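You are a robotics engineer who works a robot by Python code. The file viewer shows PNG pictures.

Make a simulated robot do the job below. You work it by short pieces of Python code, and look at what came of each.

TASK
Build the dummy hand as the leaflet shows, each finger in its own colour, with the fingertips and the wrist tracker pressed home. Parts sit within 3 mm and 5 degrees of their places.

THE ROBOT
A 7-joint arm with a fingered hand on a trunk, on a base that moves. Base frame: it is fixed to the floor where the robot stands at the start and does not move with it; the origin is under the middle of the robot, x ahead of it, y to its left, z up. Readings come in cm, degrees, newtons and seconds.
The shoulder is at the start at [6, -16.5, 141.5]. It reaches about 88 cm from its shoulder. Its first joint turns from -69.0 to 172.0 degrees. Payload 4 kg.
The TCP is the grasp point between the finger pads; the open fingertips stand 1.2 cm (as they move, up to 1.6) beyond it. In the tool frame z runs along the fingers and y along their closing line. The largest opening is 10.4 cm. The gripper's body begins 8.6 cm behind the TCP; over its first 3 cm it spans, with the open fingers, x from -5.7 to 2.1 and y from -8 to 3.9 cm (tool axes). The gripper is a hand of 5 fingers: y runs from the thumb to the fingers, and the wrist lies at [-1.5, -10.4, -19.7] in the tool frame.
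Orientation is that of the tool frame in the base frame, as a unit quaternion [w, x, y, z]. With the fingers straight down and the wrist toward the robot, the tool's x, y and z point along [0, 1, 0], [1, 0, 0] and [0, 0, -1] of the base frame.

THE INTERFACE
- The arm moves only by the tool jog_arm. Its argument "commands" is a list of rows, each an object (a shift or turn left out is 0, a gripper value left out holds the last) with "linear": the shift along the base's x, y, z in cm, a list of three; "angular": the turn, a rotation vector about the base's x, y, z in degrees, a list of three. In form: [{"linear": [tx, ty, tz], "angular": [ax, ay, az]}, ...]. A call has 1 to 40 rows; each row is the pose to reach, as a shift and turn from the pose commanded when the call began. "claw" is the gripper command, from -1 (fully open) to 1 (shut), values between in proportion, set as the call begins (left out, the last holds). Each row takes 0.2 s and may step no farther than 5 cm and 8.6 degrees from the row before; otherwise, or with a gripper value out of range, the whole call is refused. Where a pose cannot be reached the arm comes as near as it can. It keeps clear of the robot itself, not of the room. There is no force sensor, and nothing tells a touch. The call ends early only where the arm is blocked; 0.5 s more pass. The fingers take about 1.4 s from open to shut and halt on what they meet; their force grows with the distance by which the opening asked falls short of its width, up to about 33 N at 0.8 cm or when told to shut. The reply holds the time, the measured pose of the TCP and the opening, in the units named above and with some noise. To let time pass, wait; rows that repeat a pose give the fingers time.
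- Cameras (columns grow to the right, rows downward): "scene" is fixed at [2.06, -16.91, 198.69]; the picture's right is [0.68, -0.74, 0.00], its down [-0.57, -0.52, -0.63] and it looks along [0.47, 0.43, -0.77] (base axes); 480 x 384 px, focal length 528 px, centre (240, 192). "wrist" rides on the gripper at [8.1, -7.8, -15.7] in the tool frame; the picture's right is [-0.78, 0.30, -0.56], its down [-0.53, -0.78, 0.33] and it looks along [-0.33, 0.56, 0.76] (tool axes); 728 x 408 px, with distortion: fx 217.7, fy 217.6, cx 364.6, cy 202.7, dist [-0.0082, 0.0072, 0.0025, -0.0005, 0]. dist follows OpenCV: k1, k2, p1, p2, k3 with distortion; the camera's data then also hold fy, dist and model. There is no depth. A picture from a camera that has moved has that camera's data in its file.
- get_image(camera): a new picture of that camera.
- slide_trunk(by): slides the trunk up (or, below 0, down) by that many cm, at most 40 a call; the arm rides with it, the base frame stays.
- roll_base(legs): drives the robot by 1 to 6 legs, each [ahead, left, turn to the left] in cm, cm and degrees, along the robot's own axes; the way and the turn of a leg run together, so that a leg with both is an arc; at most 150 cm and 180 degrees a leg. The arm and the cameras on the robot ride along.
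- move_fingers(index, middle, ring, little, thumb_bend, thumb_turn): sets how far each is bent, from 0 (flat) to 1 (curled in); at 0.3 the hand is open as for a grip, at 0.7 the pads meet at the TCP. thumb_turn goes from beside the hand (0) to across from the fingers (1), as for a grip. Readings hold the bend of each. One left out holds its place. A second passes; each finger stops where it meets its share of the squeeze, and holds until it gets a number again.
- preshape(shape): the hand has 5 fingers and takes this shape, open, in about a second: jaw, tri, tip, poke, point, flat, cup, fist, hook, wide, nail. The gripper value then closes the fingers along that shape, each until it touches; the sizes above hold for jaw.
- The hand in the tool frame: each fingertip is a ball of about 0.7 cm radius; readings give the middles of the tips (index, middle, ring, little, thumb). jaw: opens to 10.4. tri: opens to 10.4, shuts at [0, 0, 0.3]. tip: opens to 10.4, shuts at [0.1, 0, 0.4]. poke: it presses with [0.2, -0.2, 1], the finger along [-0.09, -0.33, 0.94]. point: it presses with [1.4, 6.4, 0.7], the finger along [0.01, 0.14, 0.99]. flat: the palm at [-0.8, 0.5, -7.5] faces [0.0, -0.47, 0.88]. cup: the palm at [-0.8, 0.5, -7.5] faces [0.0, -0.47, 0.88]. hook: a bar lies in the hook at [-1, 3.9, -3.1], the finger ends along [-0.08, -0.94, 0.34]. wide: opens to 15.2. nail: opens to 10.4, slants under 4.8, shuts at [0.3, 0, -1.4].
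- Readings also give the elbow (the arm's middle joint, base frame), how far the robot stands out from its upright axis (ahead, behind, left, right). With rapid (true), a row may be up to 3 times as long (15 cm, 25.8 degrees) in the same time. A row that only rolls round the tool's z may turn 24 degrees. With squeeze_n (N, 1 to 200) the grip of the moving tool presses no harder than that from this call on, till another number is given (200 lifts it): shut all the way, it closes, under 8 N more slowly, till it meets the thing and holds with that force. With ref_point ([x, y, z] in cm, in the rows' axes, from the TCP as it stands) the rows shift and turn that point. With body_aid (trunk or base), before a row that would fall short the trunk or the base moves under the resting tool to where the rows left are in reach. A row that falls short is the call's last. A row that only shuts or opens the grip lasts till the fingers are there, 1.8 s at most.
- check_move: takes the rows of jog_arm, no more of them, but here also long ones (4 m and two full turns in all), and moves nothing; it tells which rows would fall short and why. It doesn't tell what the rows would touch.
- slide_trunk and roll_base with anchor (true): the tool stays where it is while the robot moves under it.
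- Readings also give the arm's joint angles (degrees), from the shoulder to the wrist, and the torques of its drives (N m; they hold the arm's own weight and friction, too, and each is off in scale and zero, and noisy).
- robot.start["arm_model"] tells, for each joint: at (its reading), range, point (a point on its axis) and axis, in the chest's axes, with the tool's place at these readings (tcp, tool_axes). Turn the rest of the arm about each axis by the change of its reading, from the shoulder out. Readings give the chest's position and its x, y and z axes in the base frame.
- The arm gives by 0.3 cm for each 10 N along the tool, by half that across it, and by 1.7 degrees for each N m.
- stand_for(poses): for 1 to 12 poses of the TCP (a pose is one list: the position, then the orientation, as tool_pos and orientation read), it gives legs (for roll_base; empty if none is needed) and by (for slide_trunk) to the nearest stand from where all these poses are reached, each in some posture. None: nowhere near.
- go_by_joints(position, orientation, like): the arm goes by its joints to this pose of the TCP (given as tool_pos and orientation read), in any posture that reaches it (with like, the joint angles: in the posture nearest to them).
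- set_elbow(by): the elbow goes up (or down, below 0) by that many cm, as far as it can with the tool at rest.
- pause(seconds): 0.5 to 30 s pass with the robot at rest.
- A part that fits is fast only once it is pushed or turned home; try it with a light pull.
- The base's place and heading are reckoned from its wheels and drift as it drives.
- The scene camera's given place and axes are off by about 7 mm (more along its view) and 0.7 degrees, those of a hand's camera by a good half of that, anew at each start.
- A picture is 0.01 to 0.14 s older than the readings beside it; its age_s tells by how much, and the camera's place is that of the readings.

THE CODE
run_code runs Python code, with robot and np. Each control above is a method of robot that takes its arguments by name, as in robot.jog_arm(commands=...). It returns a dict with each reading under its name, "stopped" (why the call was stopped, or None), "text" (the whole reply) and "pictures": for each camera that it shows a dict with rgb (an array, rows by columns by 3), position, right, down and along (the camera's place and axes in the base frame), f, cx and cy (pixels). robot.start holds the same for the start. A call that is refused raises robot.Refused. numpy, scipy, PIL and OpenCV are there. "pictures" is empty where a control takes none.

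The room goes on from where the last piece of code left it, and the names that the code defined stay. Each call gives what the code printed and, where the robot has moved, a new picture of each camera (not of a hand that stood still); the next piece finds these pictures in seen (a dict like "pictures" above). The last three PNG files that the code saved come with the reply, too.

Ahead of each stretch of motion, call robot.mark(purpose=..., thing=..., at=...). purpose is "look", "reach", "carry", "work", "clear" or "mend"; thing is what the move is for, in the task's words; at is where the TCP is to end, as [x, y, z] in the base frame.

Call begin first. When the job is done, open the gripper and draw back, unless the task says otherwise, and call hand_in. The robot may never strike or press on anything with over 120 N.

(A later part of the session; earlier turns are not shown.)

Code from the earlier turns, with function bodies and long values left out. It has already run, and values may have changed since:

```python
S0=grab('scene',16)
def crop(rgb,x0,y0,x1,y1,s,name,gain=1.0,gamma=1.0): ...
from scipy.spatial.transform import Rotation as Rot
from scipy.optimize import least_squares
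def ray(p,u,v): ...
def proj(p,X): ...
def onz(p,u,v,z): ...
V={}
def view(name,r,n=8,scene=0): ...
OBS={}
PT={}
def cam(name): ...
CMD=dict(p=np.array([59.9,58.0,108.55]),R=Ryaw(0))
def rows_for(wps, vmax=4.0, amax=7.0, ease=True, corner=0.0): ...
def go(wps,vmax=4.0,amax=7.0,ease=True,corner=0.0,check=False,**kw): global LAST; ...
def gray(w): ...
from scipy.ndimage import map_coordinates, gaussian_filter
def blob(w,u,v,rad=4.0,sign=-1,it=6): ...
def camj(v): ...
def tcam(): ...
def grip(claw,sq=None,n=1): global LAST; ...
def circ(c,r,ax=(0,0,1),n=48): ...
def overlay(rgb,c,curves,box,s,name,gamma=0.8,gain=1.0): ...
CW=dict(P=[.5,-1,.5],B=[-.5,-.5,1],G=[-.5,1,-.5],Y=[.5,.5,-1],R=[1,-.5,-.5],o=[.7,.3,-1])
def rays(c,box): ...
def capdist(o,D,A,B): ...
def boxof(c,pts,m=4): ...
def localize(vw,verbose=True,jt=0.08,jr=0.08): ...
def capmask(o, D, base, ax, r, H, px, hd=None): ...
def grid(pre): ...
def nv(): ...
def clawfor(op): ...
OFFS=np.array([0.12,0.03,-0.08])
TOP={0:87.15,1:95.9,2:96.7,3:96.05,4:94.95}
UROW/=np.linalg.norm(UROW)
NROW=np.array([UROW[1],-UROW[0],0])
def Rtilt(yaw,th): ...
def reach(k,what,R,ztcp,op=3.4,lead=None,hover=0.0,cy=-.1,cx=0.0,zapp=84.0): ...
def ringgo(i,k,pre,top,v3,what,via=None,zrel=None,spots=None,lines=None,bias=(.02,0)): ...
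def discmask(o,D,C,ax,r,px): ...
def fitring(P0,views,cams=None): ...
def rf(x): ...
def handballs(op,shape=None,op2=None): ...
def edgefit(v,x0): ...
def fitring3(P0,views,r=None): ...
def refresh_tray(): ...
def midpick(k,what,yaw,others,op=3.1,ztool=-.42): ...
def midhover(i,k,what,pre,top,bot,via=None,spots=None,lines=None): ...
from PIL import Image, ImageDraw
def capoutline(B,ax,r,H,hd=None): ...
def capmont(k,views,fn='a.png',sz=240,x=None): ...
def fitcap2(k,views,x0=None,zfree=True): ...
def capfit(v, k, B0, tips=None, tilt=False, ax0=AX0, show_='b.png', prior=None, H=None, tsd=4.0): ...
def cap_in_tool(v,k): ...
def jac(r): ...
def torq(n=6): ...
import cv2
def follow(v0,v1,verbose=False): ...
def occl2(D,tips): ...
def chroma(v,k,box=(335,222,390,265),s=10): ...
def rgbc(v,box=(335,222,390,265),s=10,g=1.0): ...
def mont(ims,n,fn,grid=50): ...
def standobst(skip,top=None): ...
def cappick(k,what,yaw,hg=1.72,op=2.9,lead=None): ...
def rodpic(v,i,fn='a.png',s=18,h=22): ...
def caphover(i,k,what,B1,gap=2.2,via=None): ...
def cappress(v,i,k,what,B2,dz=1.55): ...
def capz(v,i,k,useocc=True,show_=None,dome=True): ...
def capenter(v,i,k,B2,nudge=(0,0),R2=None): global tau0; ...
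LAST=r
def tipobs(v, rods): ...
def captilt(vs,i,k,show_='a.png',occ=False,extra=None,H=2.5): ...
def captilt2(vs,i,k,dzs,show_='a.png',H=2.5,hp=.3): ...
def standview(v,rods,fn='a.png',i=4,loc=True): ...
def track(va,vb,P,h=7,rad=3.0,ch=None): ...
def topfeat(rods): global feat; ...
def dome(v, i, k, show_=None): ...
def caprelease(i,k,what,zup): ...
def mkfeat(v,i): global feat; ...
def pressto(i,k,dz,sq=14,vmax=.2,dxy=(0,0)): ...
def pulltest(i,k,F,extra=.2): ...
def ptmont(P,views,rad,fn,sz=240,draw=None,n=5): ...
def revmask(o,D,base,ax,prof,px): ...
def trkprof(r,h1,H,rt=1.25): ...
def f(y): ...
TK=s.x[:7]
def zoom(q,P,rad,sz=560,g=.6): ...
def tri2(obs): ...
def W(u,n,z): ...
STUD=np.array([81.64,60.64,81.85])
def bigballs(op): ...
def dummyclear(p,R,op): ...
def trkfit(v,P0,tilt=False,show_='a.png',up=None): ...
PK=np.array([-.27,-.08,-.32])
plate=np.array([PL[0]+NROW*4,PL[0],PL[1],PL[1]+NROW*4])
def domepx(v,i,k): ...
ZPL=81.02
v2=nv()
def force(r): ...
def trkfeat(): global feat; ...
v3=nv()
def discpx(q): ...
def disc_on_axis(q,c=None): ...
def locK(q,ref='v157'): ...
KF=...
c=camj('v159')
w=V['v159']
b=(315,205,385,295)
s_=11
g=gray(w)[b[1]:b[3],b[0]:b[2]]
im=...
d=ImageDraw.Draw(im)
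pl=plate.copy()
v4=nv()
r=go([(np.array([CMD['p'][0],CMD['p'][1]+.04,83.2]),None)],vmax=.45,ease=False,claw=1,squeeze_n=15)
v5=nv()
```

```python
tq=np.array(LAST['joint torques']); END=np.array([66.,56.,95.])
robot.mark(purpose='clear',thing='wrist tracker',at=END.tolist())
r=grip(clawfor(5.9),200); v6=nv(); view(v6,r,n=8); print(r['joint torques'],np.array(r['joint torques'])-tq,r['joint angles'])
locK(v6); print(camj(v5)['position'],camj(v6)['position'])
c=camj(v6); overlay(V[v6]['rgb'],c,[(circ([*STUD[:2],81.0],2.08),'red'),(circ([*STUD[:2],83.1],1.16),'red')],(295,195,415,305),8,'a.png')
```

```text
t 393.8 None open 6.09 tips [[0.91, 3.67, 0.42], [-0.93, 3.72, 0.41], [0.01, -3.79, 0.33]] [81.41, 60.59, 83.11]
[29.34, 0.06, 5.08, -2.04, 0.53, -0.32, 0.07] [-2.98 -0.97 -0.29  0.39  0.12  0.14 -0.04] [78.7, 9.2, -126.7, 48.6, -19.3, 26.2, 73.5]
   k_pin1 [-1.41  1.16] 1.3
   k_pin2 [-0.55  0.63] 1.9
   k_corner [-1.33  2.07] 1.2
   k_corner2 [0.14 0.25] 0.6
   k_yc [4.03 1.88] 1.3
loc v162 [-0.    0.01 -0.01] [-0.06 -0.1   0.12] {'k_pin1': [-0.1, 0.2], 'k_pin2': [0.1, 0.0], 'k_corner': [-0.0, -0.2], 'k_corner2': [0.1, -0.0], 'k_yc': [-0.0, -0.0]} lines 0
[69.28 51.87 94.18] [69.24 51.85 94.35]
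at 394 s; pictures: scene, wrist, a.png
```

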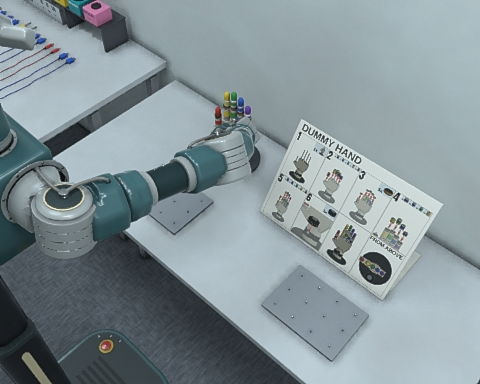

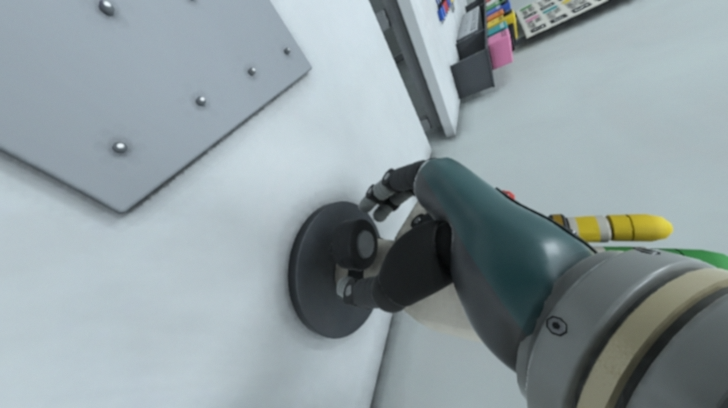

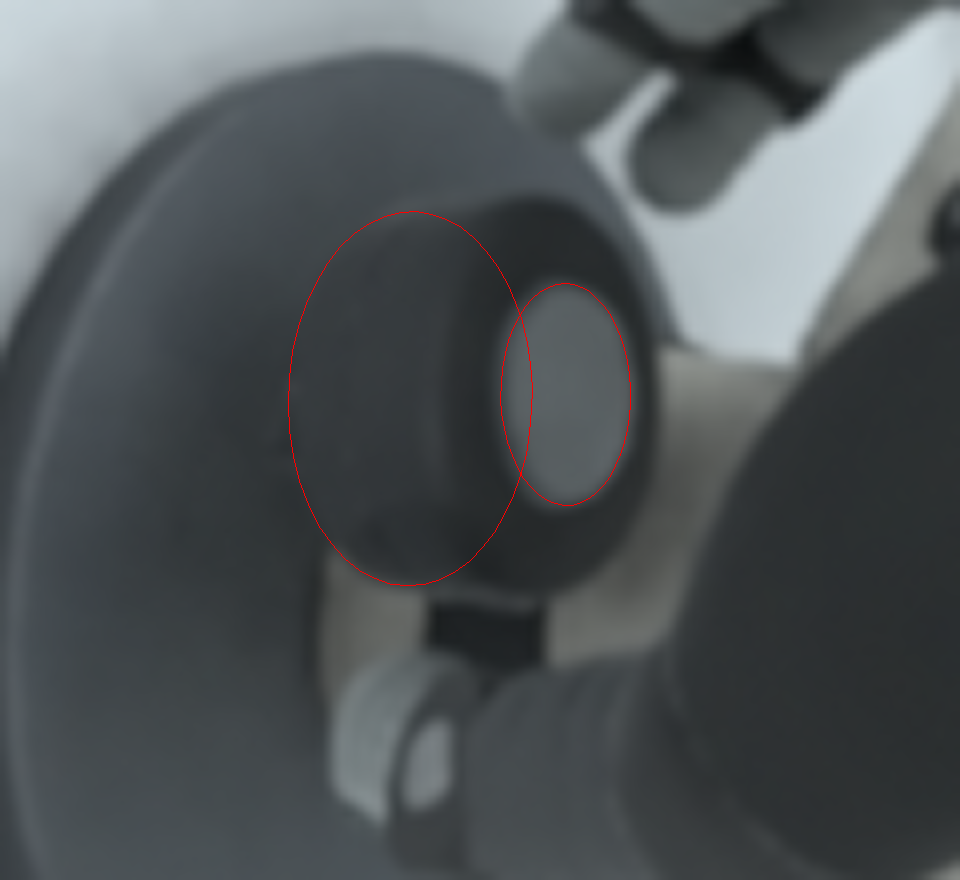

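```python
poly=np.array([(330,305),(330,275),(350,195),(385,165),(430,148),(465,152),(600,240),(728,262),(728,408),(510,408),(505,372),(440,312),(400,322)],np.int32)
HM=np.zeros((408,728),np.uint8); cv2.fillPoly(HM,[poly],1)
pts=np.array([[*PT['t%d'%i][:2],z] for i in range(5) for z in(88 if i==0 else 92,TOP[i],TOP[i]+2.9)]+[[*STUD[:2],z] for z in(80,83.5)])
t=tcam(); best=[]
for yaw in range(10,100,10):
  for th in(0,-10,-21):
    R=Rtilt(yaw,th)
    for x in(62,65,68,71):
      for y in range(48,70,3):
        for z in(84,87,90,93):
            p=np.array([x,y,z],float); Q=(pts-p)@R; dep=(Q-t['position'])@t['along']
            if dep.min()<8: continue
            uv=proj(t,Q)
            if (uv<12).any() or (uv[:,0]>716).any() or (uv[:,1]>396).any(): continue
            if any(HM[max(0,int(b)-10):int(b)+10,max(0,int(a)-10):int(a)+10].any() for a,b in uv): continue
            best.append((round(np.linalg.norm(Q-t['position'],axis=1).mean()+.04*abs(yaw-95),1),yaw,th,x,y,z))
print(len(best),sorted(best)[:15])
```

```text
143 [(np.float64(30.8), 10, -10, 71, 57, 90), (np.float64(30.9), 10, -21, 71, 57, 90), (np.float64(31.4), 10, -21, 71, 54, 93), (np.float64(31.6), 20, -21, 71, 54, 90), (np.float64(31.8), 10, -21, 71, 57, 93), (np.float64(31.8), 30, -21, 71, 54, 84), (np.float64(31.9), 10, -10, 71, 57, 93), (np.float64(32.1), 10, 0, 71, 57, 93), (np.float64(32.5), 20, -21, 71, 51, 93), (np.float64(32.5), 20, -21, 71, 54, 93), (np.float64(32.6), 20, -10, 71, 54, 93), (np.float64(32.7), 20, 0, 71, 54, 93), (np.float64(32.8), 40, -10, 71, 51, 87), (np.float64(32.9), 30, -21, 71, 51, 90), (np.float64(33.2), 40, -21, 71, 51, 84)]
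at 394 s; pictures: none, as the robot has not moved
```

```python
RE=Rtilt(20,-21); END=np.array([67.,53.,91.]); p0=CMD['p'].copy()
wps=[(p0+[-1.3,-.1,3.0],None),(p0+[-5.5,-1.2,5.0],None),(END,RE)]
rows,_,_=rows_for(wps,3.0,7.0,True,.4)
print(min(min(dummyclear(p0+np.array(q['linear'])+OFFS,Rot.from_rotvec(np.radians(q['angular'])).as_matrix()@CMD['R'],6.0).values()) for q in rows))
c=go(wps,vmax=3.0,corner=.4,check=True); assert 'every row is in reach' in c['text']
robot.mark(purpose='clear',thing='wrist tracker',at=END.tolist())
r=go(wps,vmax=3.0,corner=.4); vE=nv(); view(vE,r,n=14,scene=14)
c=cam(vE); uv=proj(c,pts); b=(int(uv[:,0].min())-45,max(0,int(uv[:,1].min())-15),int(uv[:,0].max())+25,int(uv[:,1].max())+35); print(b)
crop(V[vE]['rgb'],*b,5,'a.png'); crop(V[vE]['scene']['rgb'],195,80,285,185,10,'b.png')
```

```text
1.21
every row is in reach
fingertips at the last pose, as now bent (base frame): [[70.3, 54.9, 90.3], [70.9, 53.4, 90.9], [66.6, 52.5, 97.1], [66.8, 51.6, 98.2], [63.6, 51.6, 90.7]]
t 397.3 pos [67.11, 53.0, 90.89] err [ 0.11  0.   -0.11] rot err [0.29 0.15 0.19] q [  91.   21. -126.  109.   33.  -70.   86.] elb [ 54.  28. 128.]
(285, 12, 530, 177)
at 397 s; pictures: scene, wrist, a.png, b.png
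```

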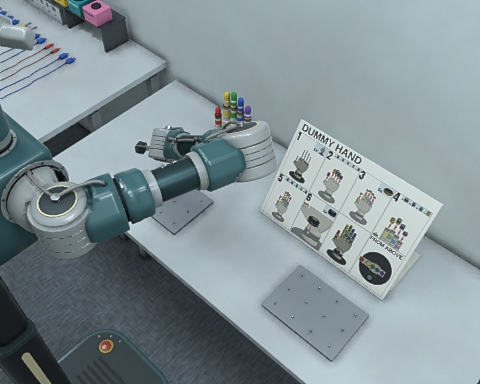

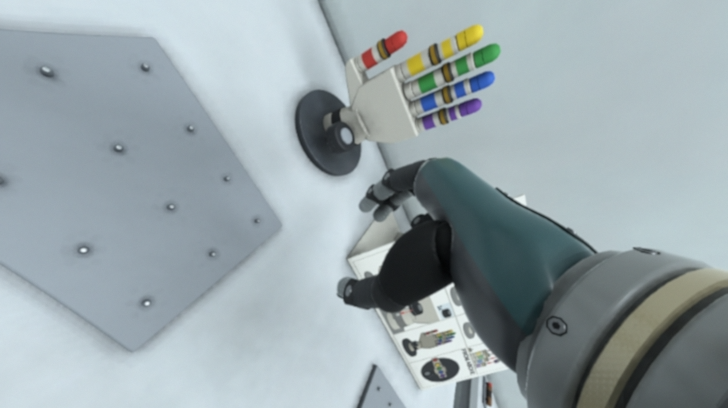

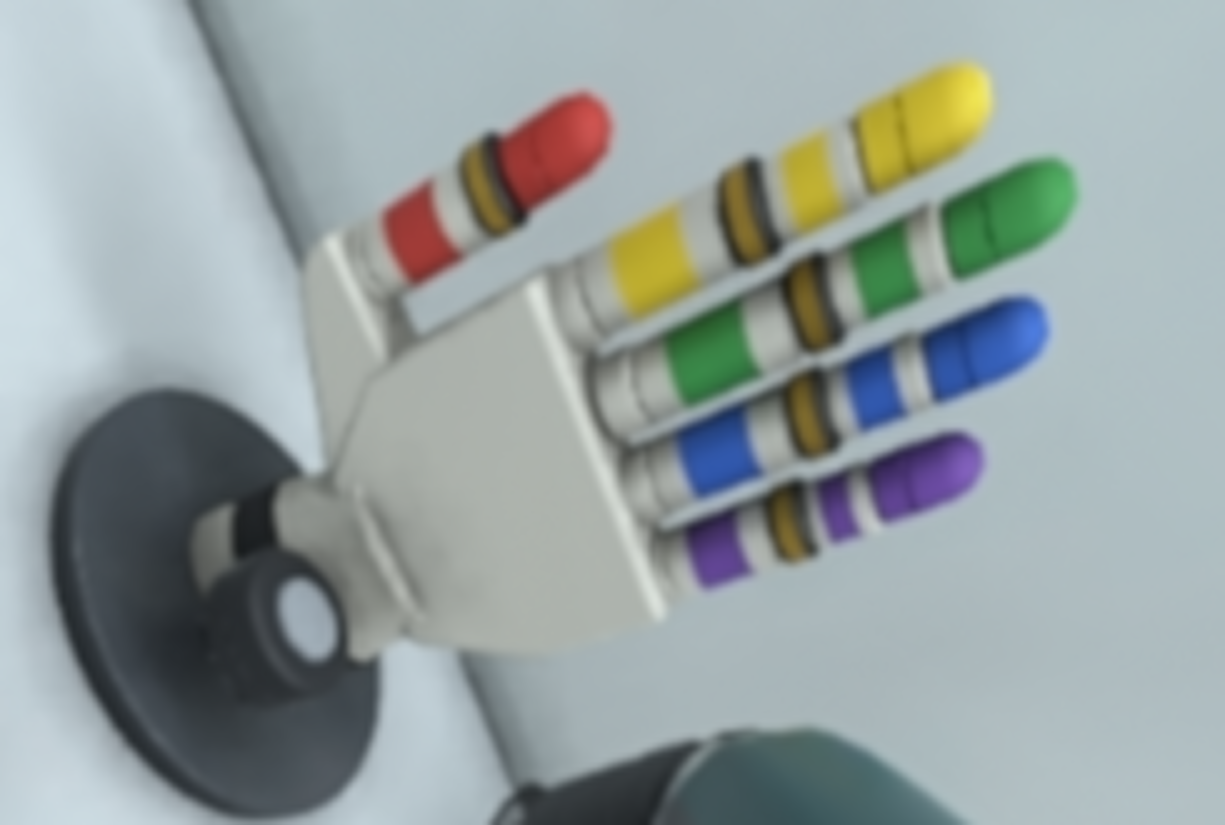

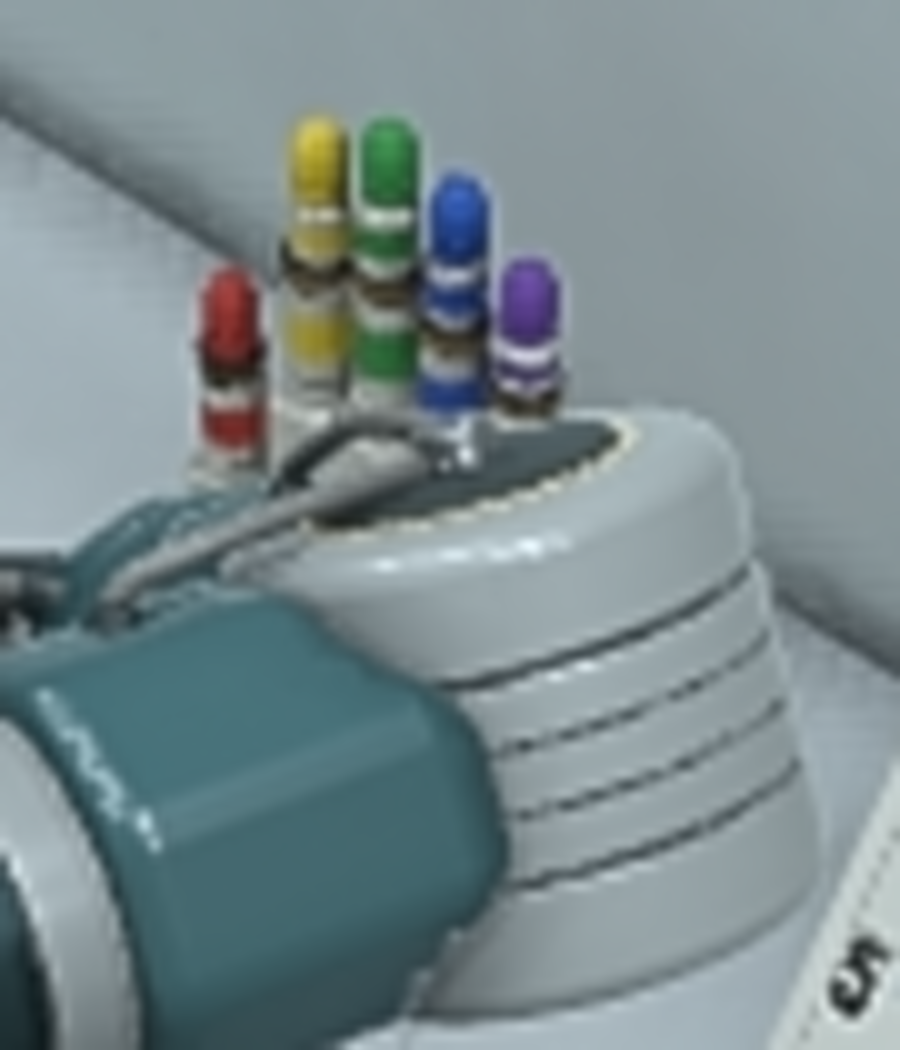

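```python
c=cam(vE); uvd=proj(c,[*STUD[:2],83.1])[0]; print('disc',np.array(blob(V[vE],*uvd,7,1))-uvd)
for i,k in enumerate(['Rt','Yt','Gt','Bt','Pt']):
    T=PT['t%d'%i]; w=V[vE]; z0=TOP[i]
    box=boxof(c,np.r_[circ([*T[:2],z0-.25],.95),circ([*T[:2],z0+2.9],.95)],1); D=rays(c,box); o=c['position']
    ok=capdist(o,D,np.array([*T[:2],z0+.6]),np.array([*T[:2],z0+2.0]))<1.12
    img=(w['rgb']@np.array(CW[k[0]]))[box[1]:box[3],box[0]:box[2]]; n=(T-o)*[1,1,0]; n/=np.linalg.norm(n); e=np.array([-n[1],n[0],0])
    def f(y):
        x=y-1; ax=np.array([0,0,1.])+e*x[2]; ax/=np.linalg.norm(ax); B=np.array([*T[:2],z0+x[1]])+e*x[0]
        m=gaussian_filter(capmask(o,D,B,ax,.8+x[3],2.45+x[4],np.linalg.norm(B-o)/c['f']),1.3)
        h,w_=m.shape; U,Vv=np.meshgrid(np.linspace(-1,1,w_),np.linspace(-1,1,h)); A=np.stack([m,m*U,m*Vv,np.ones_like(m)],-1)[ok]
        return A@np.linalg.lstsq(A,img[ok],rcond=None)[0]-img[ok]
    x=least_squares(f,np.ones(5),x_scale=.03,diff_step=1e-3).x-1
    print(k,'side %.2f base %+.2f lean %.1f r %.2f H %.2f apex above rod tip %.2f'%(x[0],x[1],np.degrees(x[2]),.8+x[3],2.45+x[4],z0+x[1]+2.45+x[4]-T[2]))
im=Image.fromarray(np.clip(V[vE]['rgb'],0,255).astype(np.uint8)).crop((340,10,515,145)).resize((175*7,135*7),Image.LANCZOS).rotate(70,Image.BICUBIC,expand=False); im.save('a.png')
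crop(V['v148']['rgb'],400,95,515,175,8,'b.png')
```

```text
disc [-0.2  -0.22]
Rt side 0.11 base +0.12 lean 0.1 r 0.85 H 2.47 apex above rod tip 1.81
Yt side 0.01 base +0.12 lean -4.6 r 0.84 H 2.24 apex above rod tip 1.63
Gt side -0.07 base +0.16 lean 0.2 r 0.85 H 2.32 apex above rod tip 1.72
Bt side 0.03 base +0.16 lean -1.0 r 0.71 H 2.24 apex above rod tip 1.66
Pt side 0.16 base +0.07 lean 3.2 r 0.85 H 2.34 apex above rod tip 1.75
at 397 s; pictures: a.png, b.png
```

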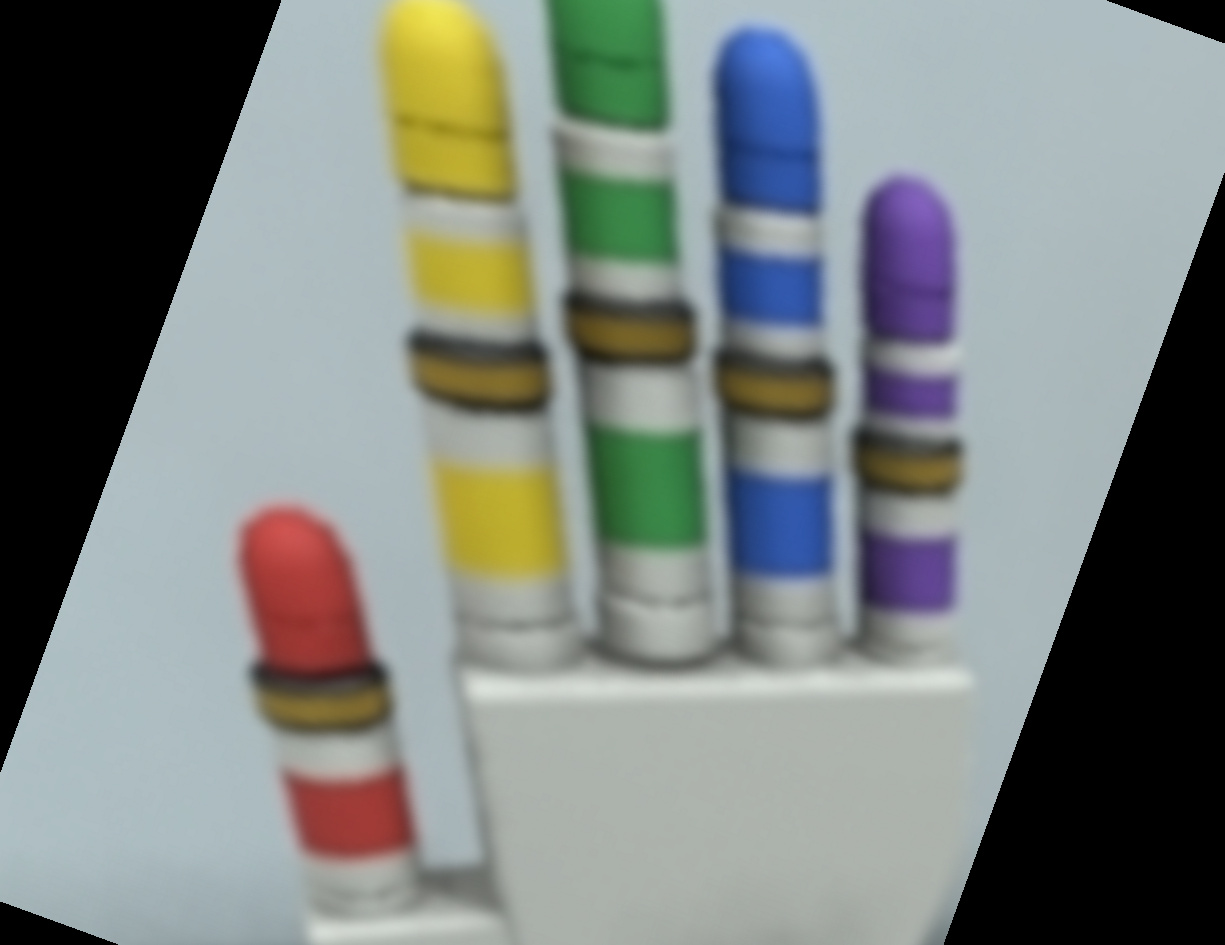

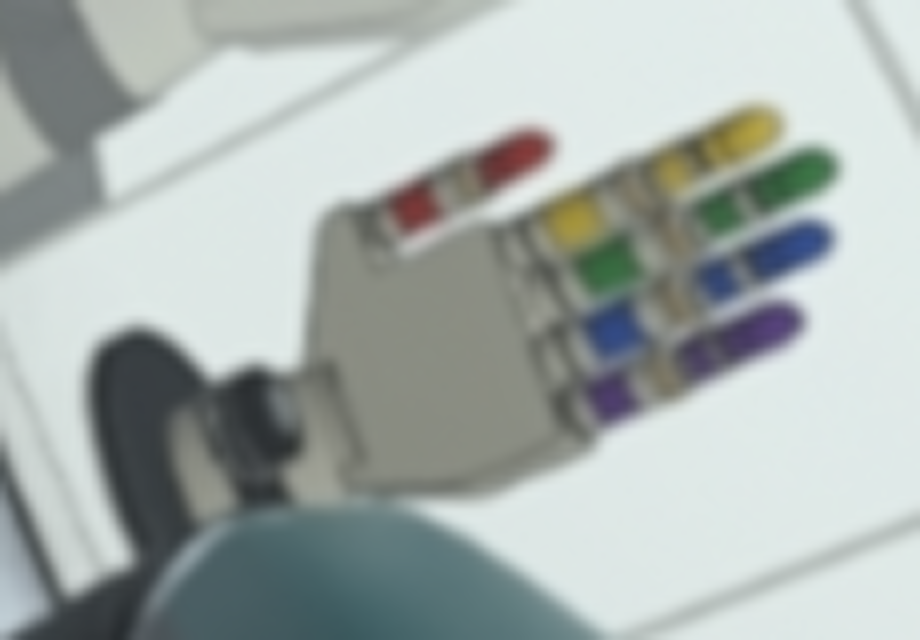

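```python
A=cv2.cvtColor(np.clip(S0['rgb'],0,255).astype(np.uint8),cv2.COLOR_RGB2GRAY).astype(np.float32); Bn=cv2.cvtColor(np.clip(V[vE]['scene']['rgb'],0,255).astype(np.uint8),cv2.COLOR_RGB2GRAY).astype(np.float32)
for name,(x0,y0,x1,y1) in {'left tray corner':(162,222,188,240),'right tray corner':(318,348,345,366),'right tray corner 2':(255,295,275,315),'leaflet title':(300,120,360,155),'leaflet corner':(425,195,450,215)}.items():
    m=cv2.matchTemplate(Bn[y0-5:y1+5,x0-5:x1+5],A[y0:y1,x0:x1],cv2.TM_CCOEFF_NORMED); j=np.unravel_index(m.argmax(),m.shape); print(name,'shift px',(j[1]-5,j[0]-5),round(float(m.max()),2))
for i,k in enumerate('RYGBP'): print(k,'scene px of tip',proj(cam('S'),[*PT['t%d'%i][:2],TOP[i]+1.7])[0].round(1))
captilt2(['v138'],4,'Pt',[0.]); 
for q in('v141','v146','v154'): dome(q,1,'Yt'); dome(q,0,'Rt')
print(LAST['opening'],LAST['tool_pos'])
```

```text
left tray corner shift px (np.int64(0), np.int64(0)) 0.78
right tray corner shift px (np.int64(0), np.int64(0)) 1.0
right tray corner 2 shift px (np.int64(0), np.int64(0)) 0.99
leaflet title shift px (np.int64(0), np.int64(0)) 1.0
leaflet corner shift px (np.int64(0), np.int64(0)) 1.0
R scene px of tip [217.4 110.1]
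Y scene px of tip [226.1  94.6]
G scene px of tip [233.1  94.7]
B scene px of tip [240.  100.4]
P scene px of tip [246.9 108.5]
dz 0.0 tilt [-1.6  0.4] base off [0.04 0.05] dome centre off [-0.01  0.06  1.7 ] rms 0.91
v141 Yt dome across -0.04 (dir [0.22 0.98]) as height 0.02  r 0.78 rms 5.2
v141 Rt dome across 0.03 (dir [-0.18  0.98]) as height -0.10  r 0.83 rms 2.4
v146 Yt dome across -0.03 (dir [0.23 0.97]) as height 0.05  r 0.78 rms 5.6
v146 Rt dome across 0.03 (dir [-0.16  0.99]) as height -0.11  r 0.82 rms 2.6
v154 Yt dome across -0.04 (dir [0.56 0.83]) as height -0.05  r 0.84 rms 10.4
v154 Rt dome across 0.02 (dir [0.27 0.96]) as height 0.10  r 0.84 rms 4.9
6.1 [67.11, 53.0, 90.89]
at 397 s; pictures: none, as the robot has not moved
```

Request:
hand_in()

```text
Handed in.
```

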